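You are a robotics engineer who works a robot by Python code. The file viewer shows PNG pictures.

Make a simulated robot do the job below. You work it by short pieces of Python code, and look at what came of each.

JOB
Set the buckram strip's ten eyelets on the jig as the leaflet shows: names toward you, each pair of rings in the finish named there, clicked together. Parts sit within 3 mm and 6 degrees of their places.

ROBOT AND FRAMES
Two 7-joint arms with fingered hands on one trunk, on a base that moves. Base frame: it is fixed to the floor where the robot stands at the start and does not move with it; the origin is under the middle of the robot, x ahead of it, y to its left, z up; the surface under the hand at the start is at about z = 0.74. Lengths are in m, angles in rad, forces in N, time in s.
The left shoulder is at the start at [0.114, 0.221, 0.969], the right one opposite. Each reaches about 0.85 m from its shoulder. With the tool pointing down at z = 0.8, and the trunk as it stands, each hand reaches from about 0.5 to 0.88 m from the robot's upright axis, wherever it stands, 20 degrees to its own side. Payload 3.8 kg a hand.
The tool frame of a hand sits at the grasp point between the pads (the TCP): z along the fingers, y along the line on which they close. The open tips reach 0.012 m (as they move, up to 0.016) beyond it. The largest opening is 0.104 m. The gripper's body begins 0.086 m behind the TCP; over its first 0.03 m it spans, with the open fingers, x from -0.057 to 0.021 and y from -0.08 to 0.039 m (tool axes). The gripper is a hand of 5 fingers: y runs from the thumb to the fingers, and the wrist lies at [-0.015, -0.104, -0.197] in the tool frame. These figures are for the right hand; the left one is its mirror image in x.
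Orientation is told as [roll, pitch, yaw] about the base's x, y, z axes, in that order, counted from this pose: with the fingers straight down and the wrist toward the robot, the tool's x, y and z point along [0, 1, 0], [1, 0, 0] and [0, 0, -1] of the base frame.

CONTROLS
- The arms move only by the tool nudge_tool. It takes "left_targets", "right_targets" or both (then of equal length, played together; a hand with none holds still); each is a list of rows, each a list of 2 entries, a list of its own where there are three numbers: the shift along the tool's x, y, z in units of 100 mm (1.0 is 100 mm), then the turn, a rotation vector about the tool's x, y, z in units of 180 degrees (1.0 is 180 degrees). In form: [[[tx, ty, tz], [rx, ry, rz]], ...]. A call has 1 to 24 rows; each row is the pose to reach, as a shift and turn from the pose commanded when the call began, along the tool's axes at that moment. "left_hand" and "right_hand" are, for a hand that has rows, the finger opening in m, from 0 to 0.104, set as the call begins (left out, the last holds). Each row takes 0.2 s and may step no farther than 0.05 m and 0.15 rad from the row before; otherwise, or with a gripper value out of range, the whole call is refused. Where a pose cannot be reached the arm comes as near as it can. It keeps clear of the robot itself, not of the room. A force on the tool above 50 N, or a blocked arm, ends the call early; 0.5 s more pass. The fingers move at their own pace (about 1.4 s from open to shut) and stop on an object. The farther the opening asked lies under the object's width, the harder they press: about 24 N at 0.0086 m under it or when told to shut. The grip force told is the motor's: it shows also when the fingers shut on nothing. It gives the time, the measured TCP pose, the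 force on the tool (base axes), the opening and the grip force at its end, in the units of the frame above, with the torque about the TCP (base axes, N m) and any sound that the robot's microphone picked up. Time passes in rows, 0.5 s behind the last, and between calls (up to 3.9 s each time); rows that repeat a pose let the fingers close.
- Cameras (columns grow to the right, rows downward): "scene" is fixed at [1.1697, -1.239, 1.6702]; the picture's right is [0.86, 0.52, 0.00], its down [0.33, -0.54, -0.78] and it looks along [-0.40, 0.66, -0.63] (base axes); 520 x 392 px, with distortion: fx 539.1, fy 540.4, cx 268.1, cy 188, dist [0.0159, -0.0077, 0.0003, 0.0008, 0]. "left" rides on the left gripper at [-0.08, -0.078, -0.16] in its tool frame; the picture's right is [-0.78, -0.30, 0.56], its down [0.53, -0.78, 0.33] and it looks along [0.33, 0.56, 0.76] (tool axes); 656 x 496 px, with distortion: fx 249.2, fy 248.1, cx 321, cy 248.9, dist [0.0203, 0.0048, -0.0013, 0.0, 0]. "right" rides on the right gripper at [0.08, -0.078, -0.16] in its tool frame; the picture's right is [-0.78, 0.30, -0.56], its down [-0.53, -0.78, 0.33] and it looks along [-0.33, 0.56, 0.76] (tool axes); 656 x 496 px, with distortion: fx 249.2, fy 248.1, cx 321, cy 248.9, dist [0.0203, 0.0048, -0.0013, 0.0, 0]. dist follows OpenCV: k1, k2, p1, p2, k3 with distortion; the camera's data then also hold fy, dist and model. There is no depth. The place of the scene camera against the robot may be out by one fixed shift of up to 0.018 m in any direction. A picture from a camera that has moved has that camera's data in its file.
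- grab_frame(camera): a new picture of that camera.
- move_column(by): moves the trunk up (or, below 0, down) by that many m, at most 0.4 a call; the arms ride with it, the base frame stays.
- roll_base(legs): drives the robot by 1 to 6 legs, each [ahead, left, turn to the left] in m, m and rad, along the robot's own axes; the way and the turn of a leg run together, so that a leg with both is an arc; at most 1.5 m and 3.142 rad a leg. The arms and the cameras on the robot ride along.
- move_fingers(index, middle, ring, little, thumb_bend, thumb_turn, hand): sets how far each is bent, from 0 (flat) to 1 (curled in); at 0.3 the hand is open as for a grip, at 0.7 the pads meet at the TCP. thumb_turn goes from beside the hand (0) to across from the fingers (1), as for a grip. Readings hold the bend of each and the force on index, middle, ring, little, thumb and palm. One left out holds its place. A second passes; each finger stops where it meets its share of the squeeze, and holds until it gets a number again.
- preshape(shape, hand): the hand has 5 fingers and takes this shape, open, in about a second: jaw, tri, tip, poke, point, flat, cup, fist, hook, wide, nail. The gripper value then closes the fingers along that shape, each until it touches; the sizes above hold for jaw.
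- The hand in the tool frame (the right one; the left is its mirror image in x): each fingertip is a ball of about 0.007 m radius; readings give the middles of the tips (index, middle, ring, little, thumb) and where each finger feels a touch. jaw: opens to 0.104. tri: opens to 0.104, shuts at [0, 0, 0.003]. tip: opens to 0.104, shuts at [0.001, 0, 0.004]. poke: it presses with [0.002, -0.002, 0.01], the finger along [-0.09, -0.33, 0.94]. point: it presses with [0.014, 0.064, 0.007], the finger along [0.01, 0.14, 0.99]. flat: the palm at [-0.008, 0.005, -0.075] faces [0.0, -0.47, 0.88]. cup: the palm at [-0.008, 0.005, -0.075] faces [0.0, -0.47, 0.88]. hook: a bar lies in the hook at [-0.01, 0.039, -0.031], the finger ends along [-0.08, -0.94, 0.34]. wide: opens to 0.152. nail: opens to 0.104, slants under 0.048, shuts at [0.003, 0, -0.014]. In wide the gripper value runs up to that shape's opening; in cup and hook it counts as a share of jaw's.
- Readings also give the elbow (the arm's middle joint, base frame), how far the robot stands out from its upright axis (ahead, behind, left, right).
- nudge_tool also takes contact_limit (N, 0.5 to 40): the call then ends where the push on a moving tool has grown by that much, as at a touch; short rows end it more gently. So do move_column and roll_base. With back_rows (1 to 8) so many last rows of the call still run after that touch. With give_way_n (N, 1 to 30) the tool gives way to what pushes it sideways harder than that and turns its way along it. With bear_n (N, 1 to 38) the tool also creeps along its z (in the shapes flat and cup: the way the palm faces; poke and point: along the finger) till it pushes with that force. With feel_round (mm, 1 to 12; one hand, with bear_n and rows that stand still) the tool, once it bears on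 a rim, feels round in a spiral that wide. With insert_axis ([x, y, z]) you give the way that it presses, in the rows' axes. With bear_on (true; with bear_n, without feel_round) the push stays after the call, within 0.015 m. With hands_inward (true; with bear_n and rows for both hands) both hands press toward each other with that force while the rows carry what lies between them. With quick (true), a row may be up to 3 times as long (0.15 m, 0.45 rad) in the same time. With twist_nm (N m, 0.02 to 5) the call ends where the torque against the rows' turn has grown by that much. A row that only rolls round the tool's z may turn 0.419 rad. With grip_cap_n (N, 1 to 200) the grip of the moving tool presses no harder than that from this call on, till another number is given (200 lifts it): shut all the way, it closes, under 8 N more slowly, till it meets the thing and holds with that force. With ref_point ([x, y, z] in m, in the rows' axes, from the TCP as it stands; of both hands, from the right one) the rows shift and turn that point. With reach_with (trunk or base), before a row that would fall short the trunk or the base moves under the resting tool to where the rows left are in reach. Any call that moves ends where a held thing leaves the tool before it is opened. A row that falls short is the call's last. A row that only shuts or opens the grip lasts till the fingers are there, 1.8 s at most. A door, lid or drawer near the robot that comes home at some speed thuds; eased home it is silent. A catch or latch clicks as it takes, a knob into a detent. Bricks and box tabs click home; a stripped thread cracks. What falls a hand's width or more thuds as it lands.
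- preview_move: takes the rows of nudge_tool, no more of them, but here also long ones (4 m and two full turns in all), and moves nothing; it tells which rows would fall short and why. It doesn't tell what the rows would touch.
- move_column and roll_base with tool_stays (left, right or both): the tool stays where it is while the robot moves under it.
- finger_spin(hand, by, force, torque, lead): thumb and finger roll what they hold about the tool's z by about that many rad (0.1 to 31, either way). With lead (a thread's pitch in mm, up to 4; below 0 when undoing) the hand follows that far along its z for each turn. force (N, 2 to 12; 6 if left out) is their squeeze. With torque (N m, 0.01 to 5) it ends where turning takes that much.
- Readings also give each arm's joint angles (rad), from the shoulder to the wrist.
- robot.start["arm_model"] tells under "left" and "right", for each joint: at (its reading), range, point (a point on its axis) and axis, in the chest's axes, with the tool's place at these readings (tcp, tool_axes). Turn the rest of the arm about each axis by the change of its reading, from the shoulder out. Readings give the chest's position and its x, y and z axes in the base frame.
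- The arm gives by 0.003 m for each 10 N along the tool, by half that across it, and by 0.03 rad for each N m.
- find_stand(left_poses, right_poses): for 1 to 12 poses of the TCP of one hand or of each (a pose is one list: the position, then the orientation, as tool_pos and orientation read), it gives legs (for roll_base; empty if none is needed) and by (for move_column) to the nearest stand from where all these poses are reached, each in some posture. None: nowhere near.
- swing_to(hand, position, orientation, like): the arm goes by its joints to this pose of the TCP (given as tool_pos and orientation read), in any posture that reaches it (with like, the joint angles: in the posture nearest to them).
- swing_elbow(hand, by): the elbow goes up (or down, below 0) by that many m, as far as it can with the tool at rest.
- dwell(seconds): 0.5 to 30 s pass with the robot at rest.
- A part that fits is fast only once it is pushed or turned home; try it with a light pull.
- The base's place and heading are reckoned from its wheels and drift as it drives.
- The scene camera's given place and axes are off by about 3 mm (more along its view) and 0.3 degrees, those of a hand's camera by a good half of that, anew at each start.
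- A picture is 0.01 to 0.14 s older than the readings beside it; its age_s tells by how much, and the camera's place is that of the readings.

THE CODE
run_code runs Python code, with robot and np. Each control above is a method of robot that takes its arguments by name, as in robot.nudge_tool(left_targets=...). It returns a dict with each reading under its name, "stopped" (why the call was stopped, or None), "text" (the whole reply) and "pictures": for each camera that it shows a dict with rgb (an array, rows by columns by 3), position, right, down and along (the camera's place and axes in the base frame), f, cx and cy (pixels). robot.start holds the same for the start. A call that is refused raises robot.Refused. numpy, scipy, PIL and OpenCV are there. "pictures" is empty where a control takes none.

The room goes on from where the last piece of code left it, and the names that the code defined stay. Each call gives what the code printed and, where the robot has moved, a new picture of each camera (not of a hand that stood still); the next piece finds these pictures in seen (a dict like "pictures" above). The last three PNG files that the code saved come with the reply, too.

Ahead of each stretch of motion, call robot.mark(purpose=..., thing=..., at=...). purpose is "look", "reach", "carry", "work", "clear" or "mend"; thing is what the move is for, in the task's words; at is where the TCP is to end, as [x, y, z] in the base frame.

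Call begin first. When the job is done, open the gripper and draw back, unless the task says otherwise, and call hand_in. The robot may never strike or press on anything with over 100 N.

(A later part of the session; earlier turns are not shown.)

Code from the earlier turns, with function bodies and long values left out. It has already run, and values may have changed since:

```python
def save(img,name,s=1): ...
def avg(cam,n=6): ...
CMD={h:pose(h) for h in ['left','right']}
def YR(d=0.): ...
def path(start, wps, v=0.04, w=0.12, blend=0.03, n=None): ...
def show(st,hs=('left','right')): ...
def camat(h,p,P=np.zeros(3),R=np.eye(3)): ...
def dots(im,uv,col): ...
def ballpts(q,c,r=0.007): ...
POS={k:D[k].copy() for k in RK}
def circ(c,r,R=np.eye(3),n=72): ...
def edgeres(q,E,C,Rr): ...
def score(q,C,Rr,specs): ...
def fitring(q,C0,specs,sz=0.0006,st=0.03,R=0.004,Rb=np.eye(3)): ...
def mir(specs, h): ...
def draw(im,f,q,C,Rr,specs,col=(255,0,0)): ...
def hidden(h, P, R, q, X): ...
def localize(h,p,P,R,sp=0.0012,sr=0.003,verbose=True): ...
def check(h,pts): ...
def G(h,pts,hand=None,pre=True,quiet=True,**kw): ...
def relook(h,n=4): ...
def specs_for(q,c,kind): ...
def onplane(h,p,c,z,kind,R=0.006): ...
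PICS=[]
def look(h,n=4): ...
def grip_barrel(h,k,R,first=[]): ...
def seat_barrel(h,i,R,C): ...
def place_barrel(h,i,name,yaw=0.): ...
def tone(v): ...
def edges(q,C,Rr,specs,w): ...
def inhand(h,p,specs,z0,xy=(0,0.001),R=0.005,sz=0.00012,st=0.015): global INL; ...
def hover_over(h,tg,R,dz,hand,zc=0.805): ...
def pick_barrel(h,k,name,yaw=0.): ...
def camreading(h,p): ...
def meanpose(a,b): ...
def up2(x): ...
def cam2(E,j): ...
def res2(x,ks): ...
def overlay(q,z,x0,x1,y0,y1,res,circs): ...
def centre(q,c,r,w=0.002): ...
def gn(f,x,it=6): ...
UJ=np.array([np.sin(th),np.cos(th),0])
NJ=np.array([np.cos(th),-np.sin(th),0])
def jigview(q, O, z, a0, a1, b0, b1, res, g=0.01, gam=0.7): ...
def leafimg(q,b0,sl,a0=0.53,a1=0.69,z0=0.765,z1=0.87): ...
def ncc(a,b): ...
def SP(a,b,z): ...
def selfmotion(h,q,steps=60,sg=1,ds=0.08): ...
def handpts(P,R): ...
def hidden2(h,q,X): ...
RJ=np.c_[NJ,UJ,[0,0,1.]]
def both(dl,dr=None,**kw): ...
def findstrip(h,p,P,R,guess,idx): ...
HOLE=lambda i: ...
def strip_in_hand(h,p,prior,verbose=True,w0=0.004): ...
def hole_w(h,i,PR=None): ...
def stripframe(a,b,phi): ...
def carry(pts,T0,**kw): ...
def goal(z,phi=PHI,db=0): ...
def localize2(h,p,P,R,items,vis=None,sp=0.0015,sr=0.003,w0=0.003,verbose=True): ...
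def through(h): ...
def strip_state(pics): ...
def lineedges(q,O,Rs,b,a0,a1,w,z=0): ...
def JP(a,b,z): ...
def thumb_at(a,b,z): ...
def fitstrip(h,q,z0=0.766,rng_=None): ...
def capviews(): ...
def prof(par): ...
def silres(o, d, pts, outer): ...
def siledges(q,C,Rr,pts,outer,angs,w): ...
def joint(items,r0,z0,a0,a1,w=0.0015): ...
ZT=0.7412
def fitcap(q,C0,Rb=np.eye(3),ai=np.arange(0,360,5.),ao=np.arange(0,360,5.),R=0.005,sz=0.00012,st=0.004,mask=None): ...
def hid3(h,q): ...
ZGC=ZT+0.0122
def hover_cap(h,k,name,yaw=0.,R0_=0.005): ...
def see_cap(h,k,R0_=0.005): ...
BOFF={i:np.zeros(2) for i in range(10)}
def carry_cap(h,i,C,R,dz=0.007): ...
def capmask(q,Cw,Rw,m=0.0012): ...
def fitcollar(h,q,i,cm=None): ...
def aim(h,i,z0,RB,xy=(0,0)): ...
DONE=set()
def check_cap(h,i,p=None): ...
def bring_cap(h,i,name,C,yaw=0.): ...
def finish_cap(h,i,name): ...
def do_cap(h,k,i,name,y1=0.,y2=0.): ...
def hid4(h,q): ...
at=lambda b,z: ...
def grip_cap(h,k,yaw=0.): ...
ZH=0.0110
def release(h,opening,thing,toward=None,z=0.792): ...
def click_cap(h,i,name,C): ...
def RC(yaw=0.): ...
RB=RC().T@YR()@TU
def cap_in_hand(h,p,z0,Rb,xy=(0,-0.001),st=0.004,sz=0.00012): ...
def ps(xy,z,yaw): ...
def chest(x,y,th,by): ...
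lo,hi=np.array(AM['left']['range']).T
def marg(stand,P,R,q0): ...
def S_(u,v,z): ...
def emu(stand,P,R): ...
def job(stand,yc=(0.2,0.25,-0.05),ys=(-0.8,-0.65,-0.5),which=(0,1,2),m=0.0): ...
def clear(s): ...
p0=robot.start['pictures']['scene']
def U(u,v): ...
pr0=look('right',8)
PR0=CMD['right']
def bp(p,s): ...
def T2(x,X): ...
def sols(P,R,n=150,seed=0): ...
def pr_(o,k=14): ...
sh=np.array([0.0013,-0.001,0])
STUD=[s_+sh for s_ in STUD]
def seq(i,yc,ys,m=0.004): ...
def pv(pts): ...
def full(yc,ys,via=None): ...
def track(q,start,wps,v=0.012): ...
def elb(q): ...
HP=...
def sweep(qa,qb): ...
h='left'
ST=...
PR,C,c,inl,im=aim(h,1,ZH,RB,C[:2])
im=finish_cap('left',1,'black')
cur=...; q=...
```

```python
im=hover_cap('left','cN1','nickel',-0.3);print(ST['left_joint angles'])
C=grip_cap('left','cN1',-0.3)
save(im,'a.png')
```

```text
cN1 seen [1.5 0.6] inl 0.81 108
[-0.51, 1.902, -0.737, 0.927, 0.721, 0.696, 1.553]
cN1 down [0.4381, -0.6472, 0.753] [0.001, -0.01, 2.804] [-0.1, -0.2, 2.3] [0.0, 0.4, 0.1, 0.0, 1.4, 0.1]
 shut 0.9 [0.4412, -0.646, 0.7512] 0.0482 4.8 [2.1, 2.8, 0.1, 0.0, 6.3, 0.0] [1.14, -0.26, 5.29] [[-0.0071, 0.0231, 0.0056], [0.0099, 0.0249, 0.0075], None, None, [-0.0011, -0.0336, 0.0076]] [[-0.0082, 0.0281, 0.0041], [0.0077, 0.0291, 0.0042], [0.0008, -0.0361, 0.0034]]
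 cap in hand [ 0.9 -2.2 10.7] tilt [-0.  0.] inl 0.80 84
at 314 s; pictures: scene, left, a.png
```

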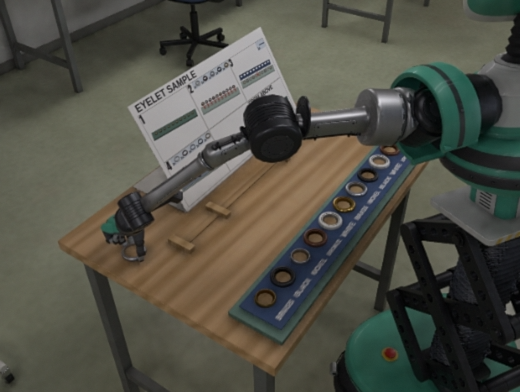

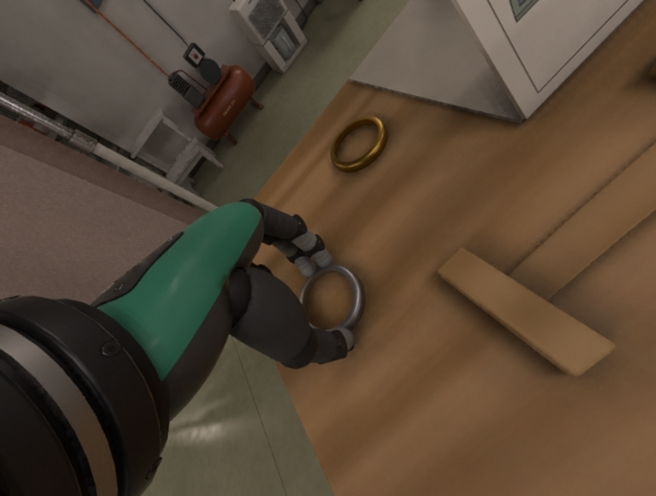

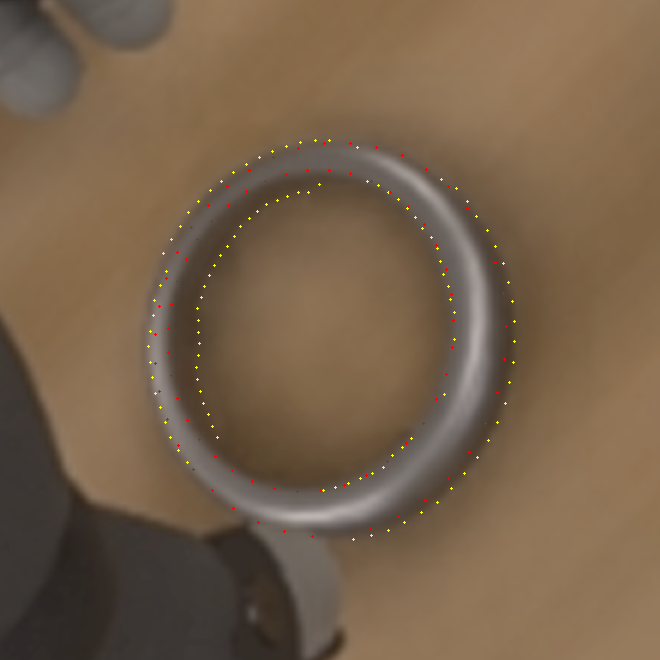

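```python
bring_cap('left',2,'nickel',C,-0.62);print(ST['left_joint angles'])
click_cap('left',2,'nickel',C)
im=finish_cap('left',2,'nickel');save(im,'a.png');print(ST['left_joint angles'])
```

```text
carried 0.0472 [1.8, 2.3, 0.0, 0.0, 4.1, 0.1]
[0.452, 2.433, -1.859, 2.438, 1.335, 0.565, -0.04]
 cap in hand [ 1.  -1.8 11. ] tilt [-0.5  0.2] inl 0.89 81
 loc left [ 0.4 -1.6 -0.9  1.5 -0.2  1.8] [('t0', 76), ('t1', 43), ('t3', 85), ('t4', 80), ('t5', 70), ('t6', 45)] inl 0.85
 collar 3 [ 0.9 -0.4] before [ 0.9 -0.3] inl 0.88 41
 cap - collar [ 0.4 -0.6  5. ] cap tilt [-0.4 -0.4]
left pos [0.7928, -0.4733, 0.7729] ori [-0.003, -0.01, 2.482] F [0.1, 0.0, 1.4] T [0.03, 0.04, 0.0] gap 0.0443 grip 5.1 [2.4, 2.0, 0.1, 0.0, 4.2, 0.1] elb [0.8945, -0.5586, 1.2957]
t 321.0 stopped stopped in row 10 (left hand): the force on the tool changed by as much as was asked; the commanded pose now lies on the row's line, as far along as the tool got {'left_touch': [[-0.0081, 0.0232, 0.0056], [0.0092, 0.0244, 0.006], None, None, [0.0012, -0.0303, 0.005]], "left joints allow a turn about the tool's z of": [3.665, -0.175], 'heard': 'snap', 'stopped in row 10 (left hand)': "the force on the tool changed by as much as was asked; the commanded pose now lies on the row's line, as far along as the tool got"}
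  ! {'heard': 'snap'}
 loc left [-0.5 -1.3  0.2  0.1  0.  -2. ] [('t0', 76), ('t1', 43), ('t3', 87), ('t4', 77), ('t5', 75), ('t6', 67)] inl 0.88
 eyelet 3 collar off [-0.6 -0.7] 0.99 70 | cap off collar [0.2 0. ] => above seat -0.3 tilt [-0.3 -0.1] 0.90 61
[0.414, 2.485, -1.829, 2.459, 1.292, 0.583, 0.024]
at 323 s; pictures: scene, left, a.png
```

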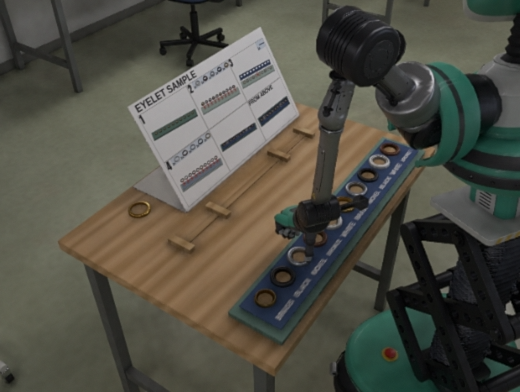

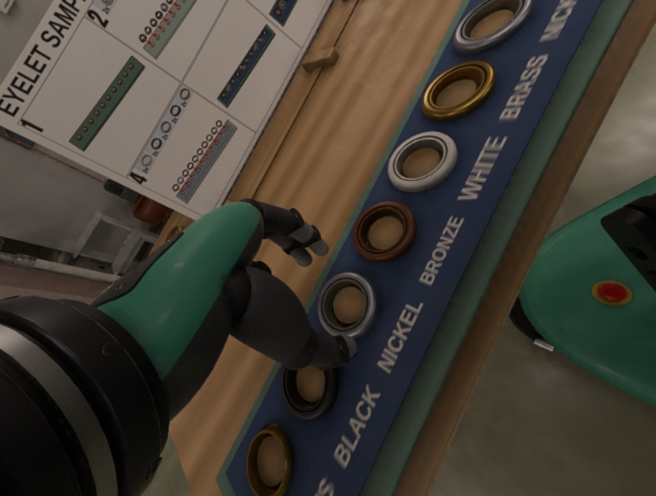

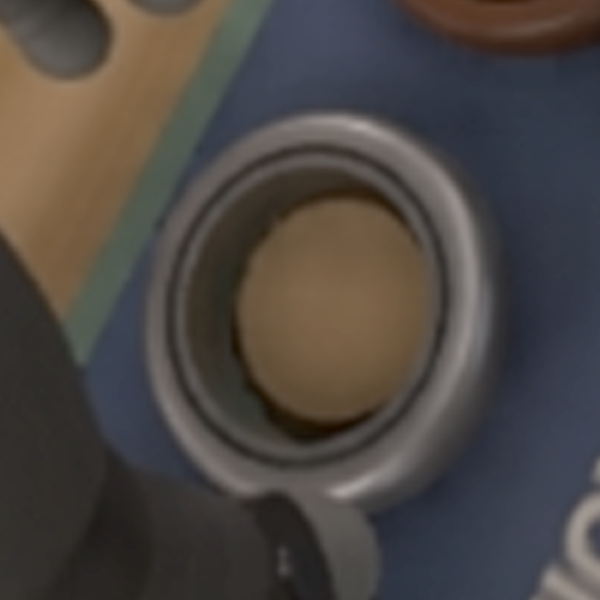

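```python
q=camat(h,PICS[-1][1],*CMD[h]);c0,inl,n,_=fitcollar(h,q,0);print('collar1',None if c0 is None else((c0[:2]-STUD[0][:2])*1e3).round(1),inl,n)
yb=-0.13;tg=np.r_[POS['cBr1'],ZGC]
pts=path(CMD[h],[(np.array([0.56,-0.555,0.805]),YR(-0.25)),(np.array([0.43,-0.55,0.797]),YR(yb)),(tg+[0,0,0.03],YR(yb))],v=0.036,blend=0.04)
X=np.concatenate([P+HP@R.T for P,R in pts]);print('leaflet clearance',np.maximum(-0.473-X[:,1],(X[:,0]-(0.456-0.5*(X[:,2]-ZT)))*0.89).min(),len(pts))
print(pv(pts+[(np.r_[POS['cBr1']-[0.003,0],0.748],RC(yb)),(np.r_[POS['cBr1'],0.795],RC(yb)),(np.r_[STUD[0][:2],0.80],RC(-0.2)),(np.r_[STUD[0][:2],0.767],RC(-0.2))]))
```

```text
collar1 [0.8 0.2] 0.9565217391304348 69
leaflet clearance 0.020290201650873696 15
ok
at 323 s; pictures: scene
```

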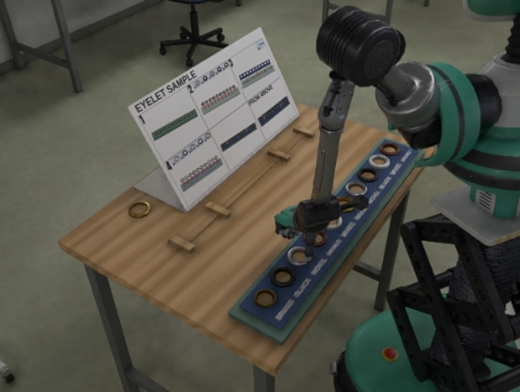

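```python
BOFF[0]=c0[:2]-STUD[0][:2]
robot.mark(purpose='reach',thing='brass top ring',at=list(tg))
st=G(h,pts,0.066);show(st,[h]);print(ST['left_joint angles'])
im=see_cap(h,'cBr1',0.004);save(im,'a.png')
```

```text
left pos [0.3499, -0.5304, 0.7851] ori [0.003, -0.003, 2.98] F [-0.7, -0.5, 0.4] T [0.04, -0.01, 0.02] gap 0.068 grip 0.0 [0.1, 0.0, 0.1, 0.0, 0.0, 0.1] elb [0.7001, -0.442, 1.1672]
t 327.0 stopped None {"left joints allow a turn about the tool's z of": [0.349, -0.524]}
[-0.958, 2.234, -0.469, 0.948, 0.99, 0.496, 1.827]
cBr1 seen [ 1.5 -0.1] inl 0.77 98
at 327 s; pictures: scene, left, a.png
```

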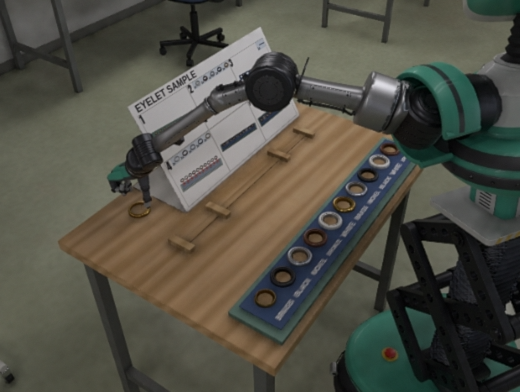

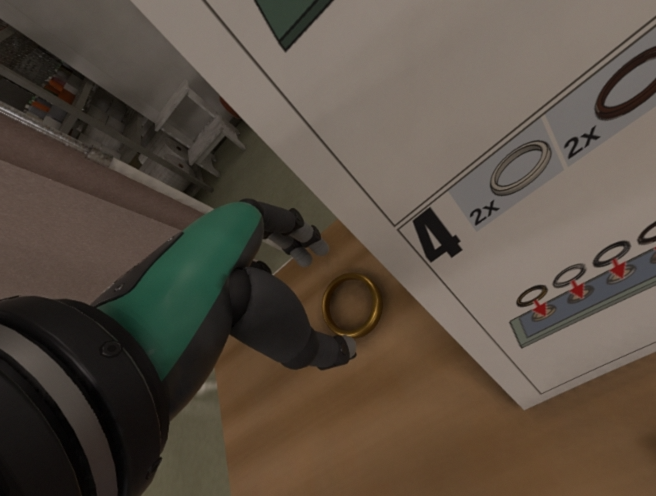

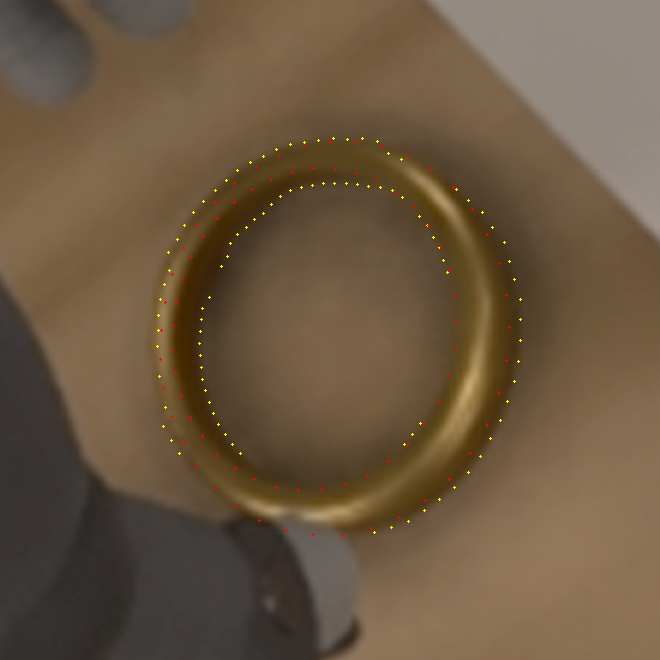

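```python
C=grip_cap('left','cBr1',yb);print(ST['left_joint angles'],ST['left_ft_force'],ST['left_torque'])
```

```text
cBr1 down [0.3496, -0.5308, 0.7519] [-0.003, -0.007, 2.979] [-0.5, -0.4, 2.8] [0.1, 0.0, 0.0, 0.0, 2.7, 0.0]
 shut 0.5 [0.3498, -0.531, 0.7511] 0.0495 5.1 [2.6, 1.5, 0.0, 0.0, 7.0, 0.0] [1.52, -0.69, 5.27] [[-0.0081, 0.0246, 0.0062], [0.0074, 0.0232, 0.0057], None, None, [-0.0011, -0.0368, 0.0089]] [[-0.009, 0.0278, 0.0041], [0.0098, 0.0291, 0.0047], [-0.0004, -0.0367, 0.0026]]
 cap in hand [-0.5 -1.8 10.7] tilt [-0.  0.] inl 0.79 92
[-1.107, 2.211, -0.379, 0.874, 1.065, 0.499, 1.78] [1.2, -0.5, 5.5] [-0.04, -0.14, 0.02]
at 330 s; pictures: scene, left
```

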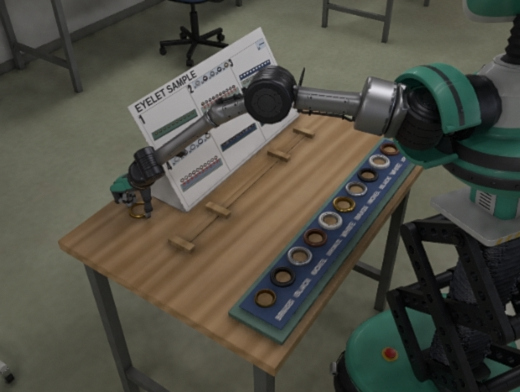

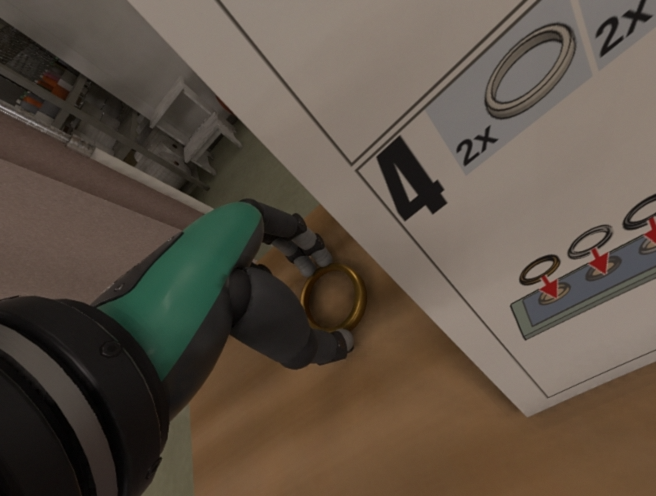

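```python
bring_cap('left',0,'brass',C,-0.2);print(ST['left_joint angles'])
click_cap('left',0,'brass',C)
im=finish_cap('left',0,'brass');save(im,'a.png');print(ST['left_joint angles'],sorted(DONE))
```

```text
carried 0.0477 [2.1, 2.5, 0.0, 0.0, 4.1, 0.0]
[0.483, 2.384, -2.058, 2.117, 1.333, 0.716, 0.346]
 cap in hand [-0.4 -1.3 11. ] tilt [ 0. -0.] inl 0.86 84
 loc left [ 1.2 -0.8 -0.3  0.7 -0.3 -0.4] [('t1', 89), ('t2', 70), ('t3', 85)] inl 0.92
 collar 1 [0.5 0.1] before [0.8 0.2] inl 0.98 41
 cap - collar [ 1.5 -0.6  6.7] cap tilt [-0.  -0.1]
left pos [0.7858, -0.6179, 0.7742] ori [-0.003, -0.006, 2.911] F [-1.0, -0.5, 1.3] T [0.01, -0.03, 0.0] gap 0.0481 grip 5.0 [2.3, 2.2, 0.0, 0.0, 4.4, 0.0] elb [0.9005, -0.5675, 1.2847]
t 336.4 stopped stopped in row 9 (left hand): the force on the tool changed by as much as was asked; the commanded pose now lies on the row's line, as far along as the tool got {'left_touch': [[-0.0082, 0.0231, 0.0058], [0.0063, 0.0242, 0.0065], None, None, [0.001, -0.0311, 0.0058]], "left joints allow a turn about the tool's z of": [4.014, -1.047], 'heard': 'snap', 'stopped in row 9 (left hand)': "the force on the tool changed by as much as was asked; the commanded pose now lies on the row's line, as far along as the tool got"}
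  ! {'heard': 'snap'}
 loc left [ 0.2 -0.9 -0.6 -0.8 -0.3 -1.3] [('t1', 89), ('t2', 81), ('t3', 82)] inl 0.90
 eyelet 1 collar off [-0.   0.9] 0.94 64 | cap off collar [0.3 0.2] => above seat -0.6 tilt [-0.2 -0.1] 0.90 69
[0.45, 2.423, -2.03, 2.138, 1.312, 0.717, 0.382] [0, 1, 2, 3, 4, 5, 6, 7, 8, 9]
at 339 s; pictures: scene, left, a.png
```

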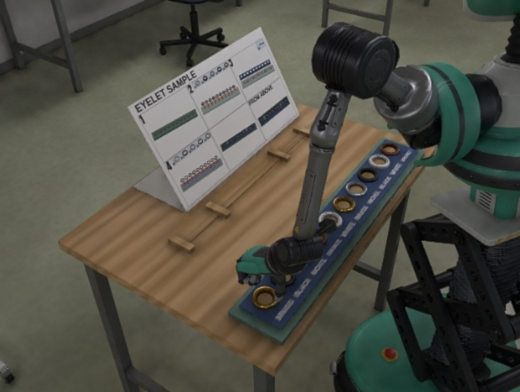

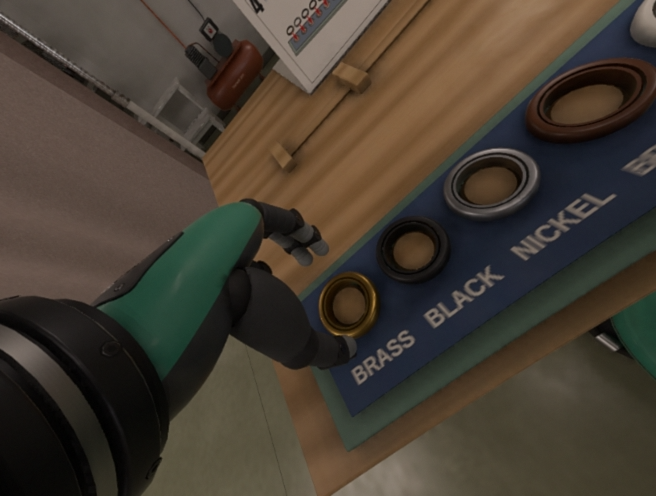

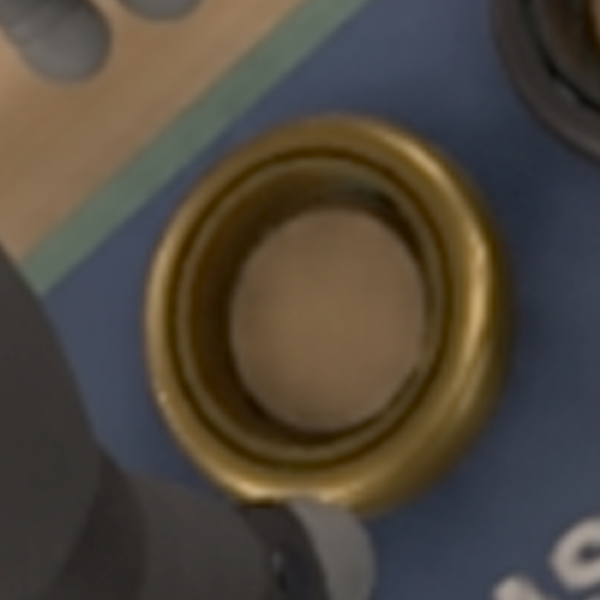

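```python
O=np.r_[STUD[0][:2],0.762]
ql_=camat('left',PICS[-1][1],*CMD['left']);qr_=camat('right',pr0,PR0[0]+sh,PR0[1])
def edge(q,b,a0,a1):
    d=lineedges(q,O,RJ,b,a0,a1,0.004);X=q['position']+d*((0.762-q['position'][2])/d[:,2])[:,None];e=((X-O)@NJ-b)*1e3
    return 'n %d median %.1f sd %.1f'%(len(e),np.median(e),e.std())
print('left near',edge(ql_,0.070,-0.03,0.06),'|',edge(ql_,0.070,0.1,0.2),' far',edge(ql_,-0.0357,0.09,0.2))
print('right near',edge(qr_,0.070,0.58,0.68),' far',edge(qr_,-0.0357,0.48,0.6))
def endedge(q,a,b0,b1):
    R2=np.c_[RJ[:,1],RJ[:,0],RJ[:,2]];d=lineedges(q,O,R2,a,b0,b1,0.012);X=q['position']+d*((0.762-q['position'][2])/d[:,2])[:,None];e=(X-O)@UJ*1e3
    return 'n %d median %.1f sd %.1f'%(len(e),np.median(e),e.std())
print('left end',endedge(ql_,-0.045,0.045,0.068),'right end',endedge(qr_,0.647+0.045,0.045,0.068),'last stud at %.1f'%((STUD[9]-STUD[0])@UJ*1e3))
try:fitstrip('left',ql_,0.762)
except Exception as e:print(e)
try:fitstrip('right',qr_,0.762)
except Exception as e:print(e)
```

```text
left near n 30 median -0.3 sd 0.1 | n 24 median -0.1 sd 0.1  far n 37 median -0.5 sd 0.2
right near n 34 median 0.4 sd 0.1  far n 40 median 0.2 sd 0.5
left end n 8 median -45.4 sd 0.2 right end n 8 median 693.7 sd 0.2 last stud at 647.3
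 strip left at a=140 along 0.5 toward -0.2 z 762.3 near edge z 762.2 far edge z 762.4 slope along -2.7 yaw 2.0 fit 0.08
 strip right at a=555 along -0.1 toward 0.6 z 762.2 near edge z 761.2 far edge z 762.7 slope along -0.8 yaw 1.1 fit 0.09
at 339 s; pictures: none, as the robot has not moved
```

```python
P,R=CMD['left'];e=np.array([0.77,-0.76,0.90])
robot.mark(purpose='clear',thing='finished strip on the jig',at=list(e))
st=G('left',path(CMD['left'],[(P+[0,-0.02,0.045],R),(e,R)],v=0.036,blend=0.03),0.09);show(st)
s=avg('scene',8);save(np.clip(s['rgb'].astype(float)*1.5,0,255).astype(np.uint8)[120:360,200:460],'a.png',5)
p=avg('left',6);save(np.clip(p['rgb'].astype(float)*1.6,0,255).astype(np.uint8),'b.png',2)
d=np.abs(s['rgb'].astype(float)-p0['rgb'].astype(float)).mean(2);save(np.clip(np.stack([d]*3,-1)*5,0,255).astype(np.uint8),'c.png',2)
```

```text
left pos [0.7709, -0.7594, 0.8985] ori [-0.008, -0.005, 2.91] F [0.4, 0.2, -0.8] T [0.02, 0.01, -0.02] gap 0.0912 grip 0.1 [0.0, 0.0, 0.0, 0.0, 0.0, 0.0] elb [0.8442, -0.5377, 1.2926]
right pos [0.9553, 0.3446, 0.8003] ori [-0.006, -0.008, 2.509] F [0.1, -0.1, 0.9] T [0.02, 0.03, -0.03] gap 0.0661 grip 0.1 [0.0, 0.0, 0.0, 0.0, 0.0, 0.0] elb [1.3622, 0.28, 1.1036]
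t 340.4 stopped None {"left joints allow a turn about the tool's z of": [3.84, -1.571]}
at 340 s; pictures: scene, left, a.png, b.png, c.png
```

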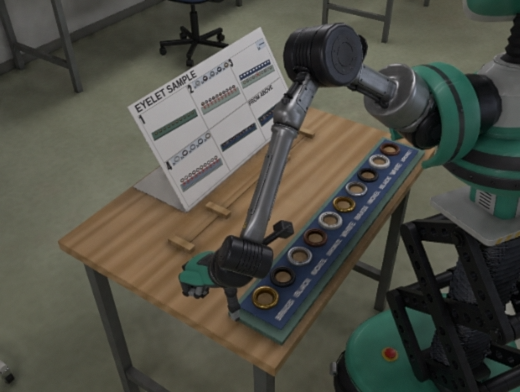

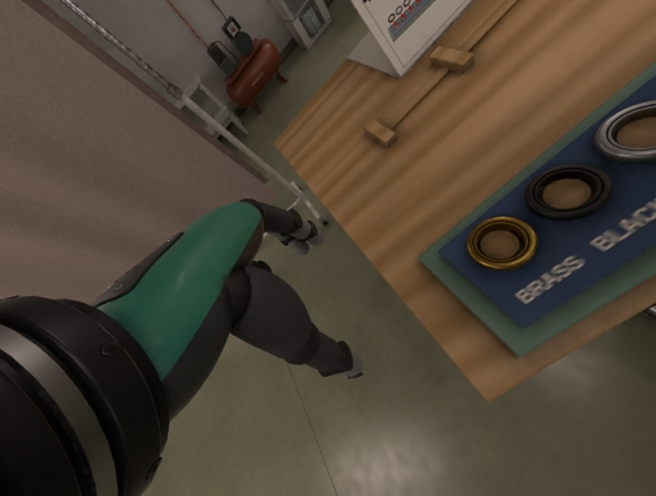

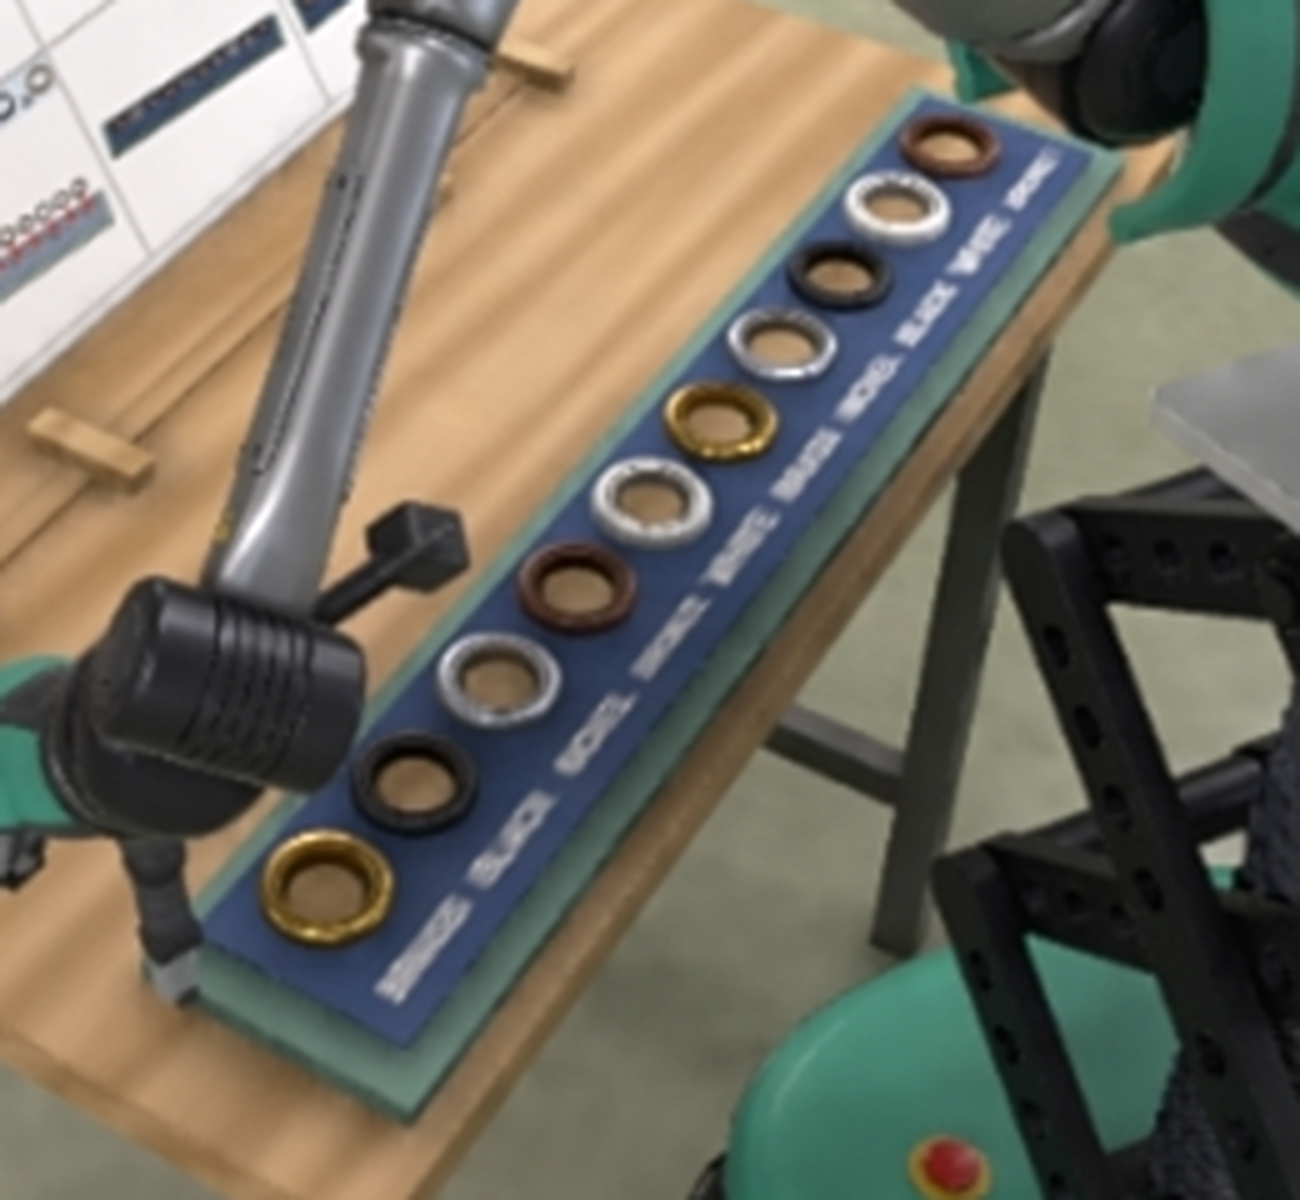

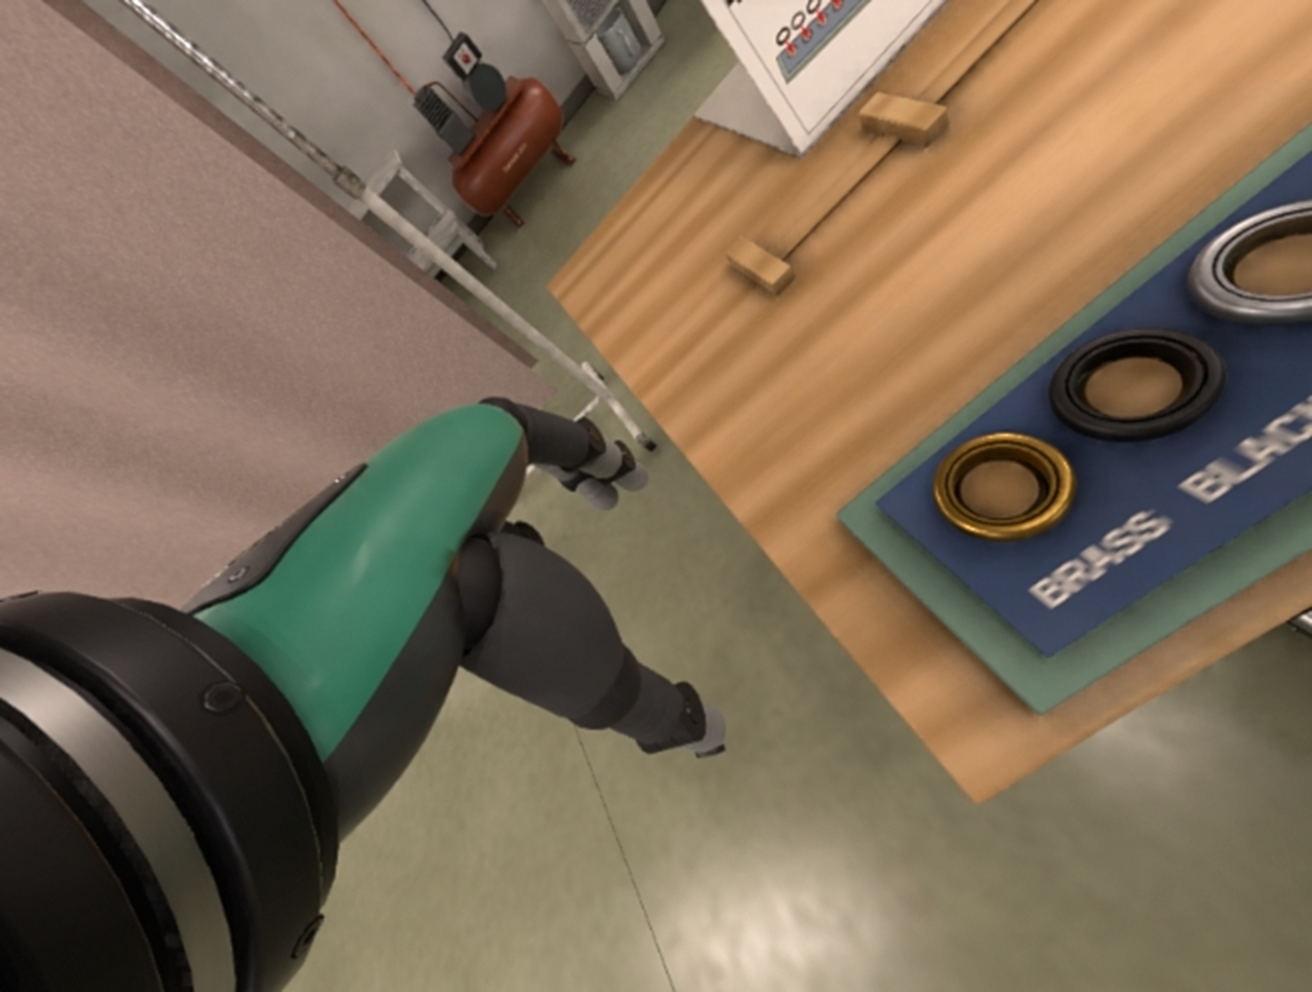

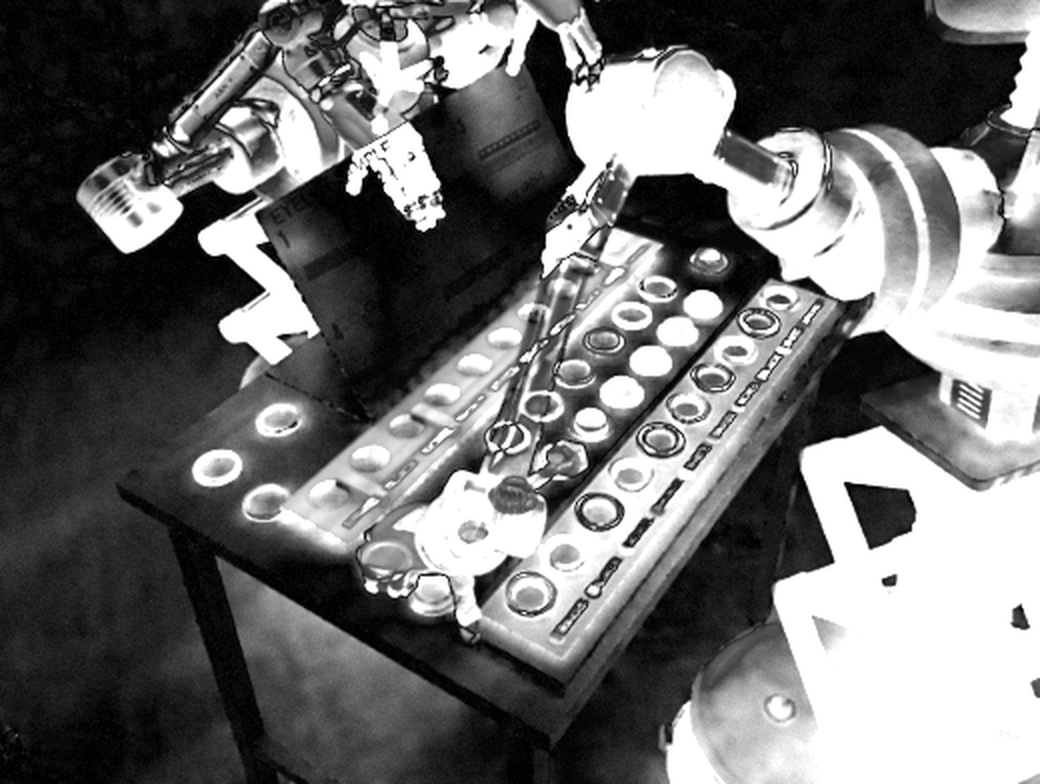

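Request:
hand_in()

```text
Handed in.
```

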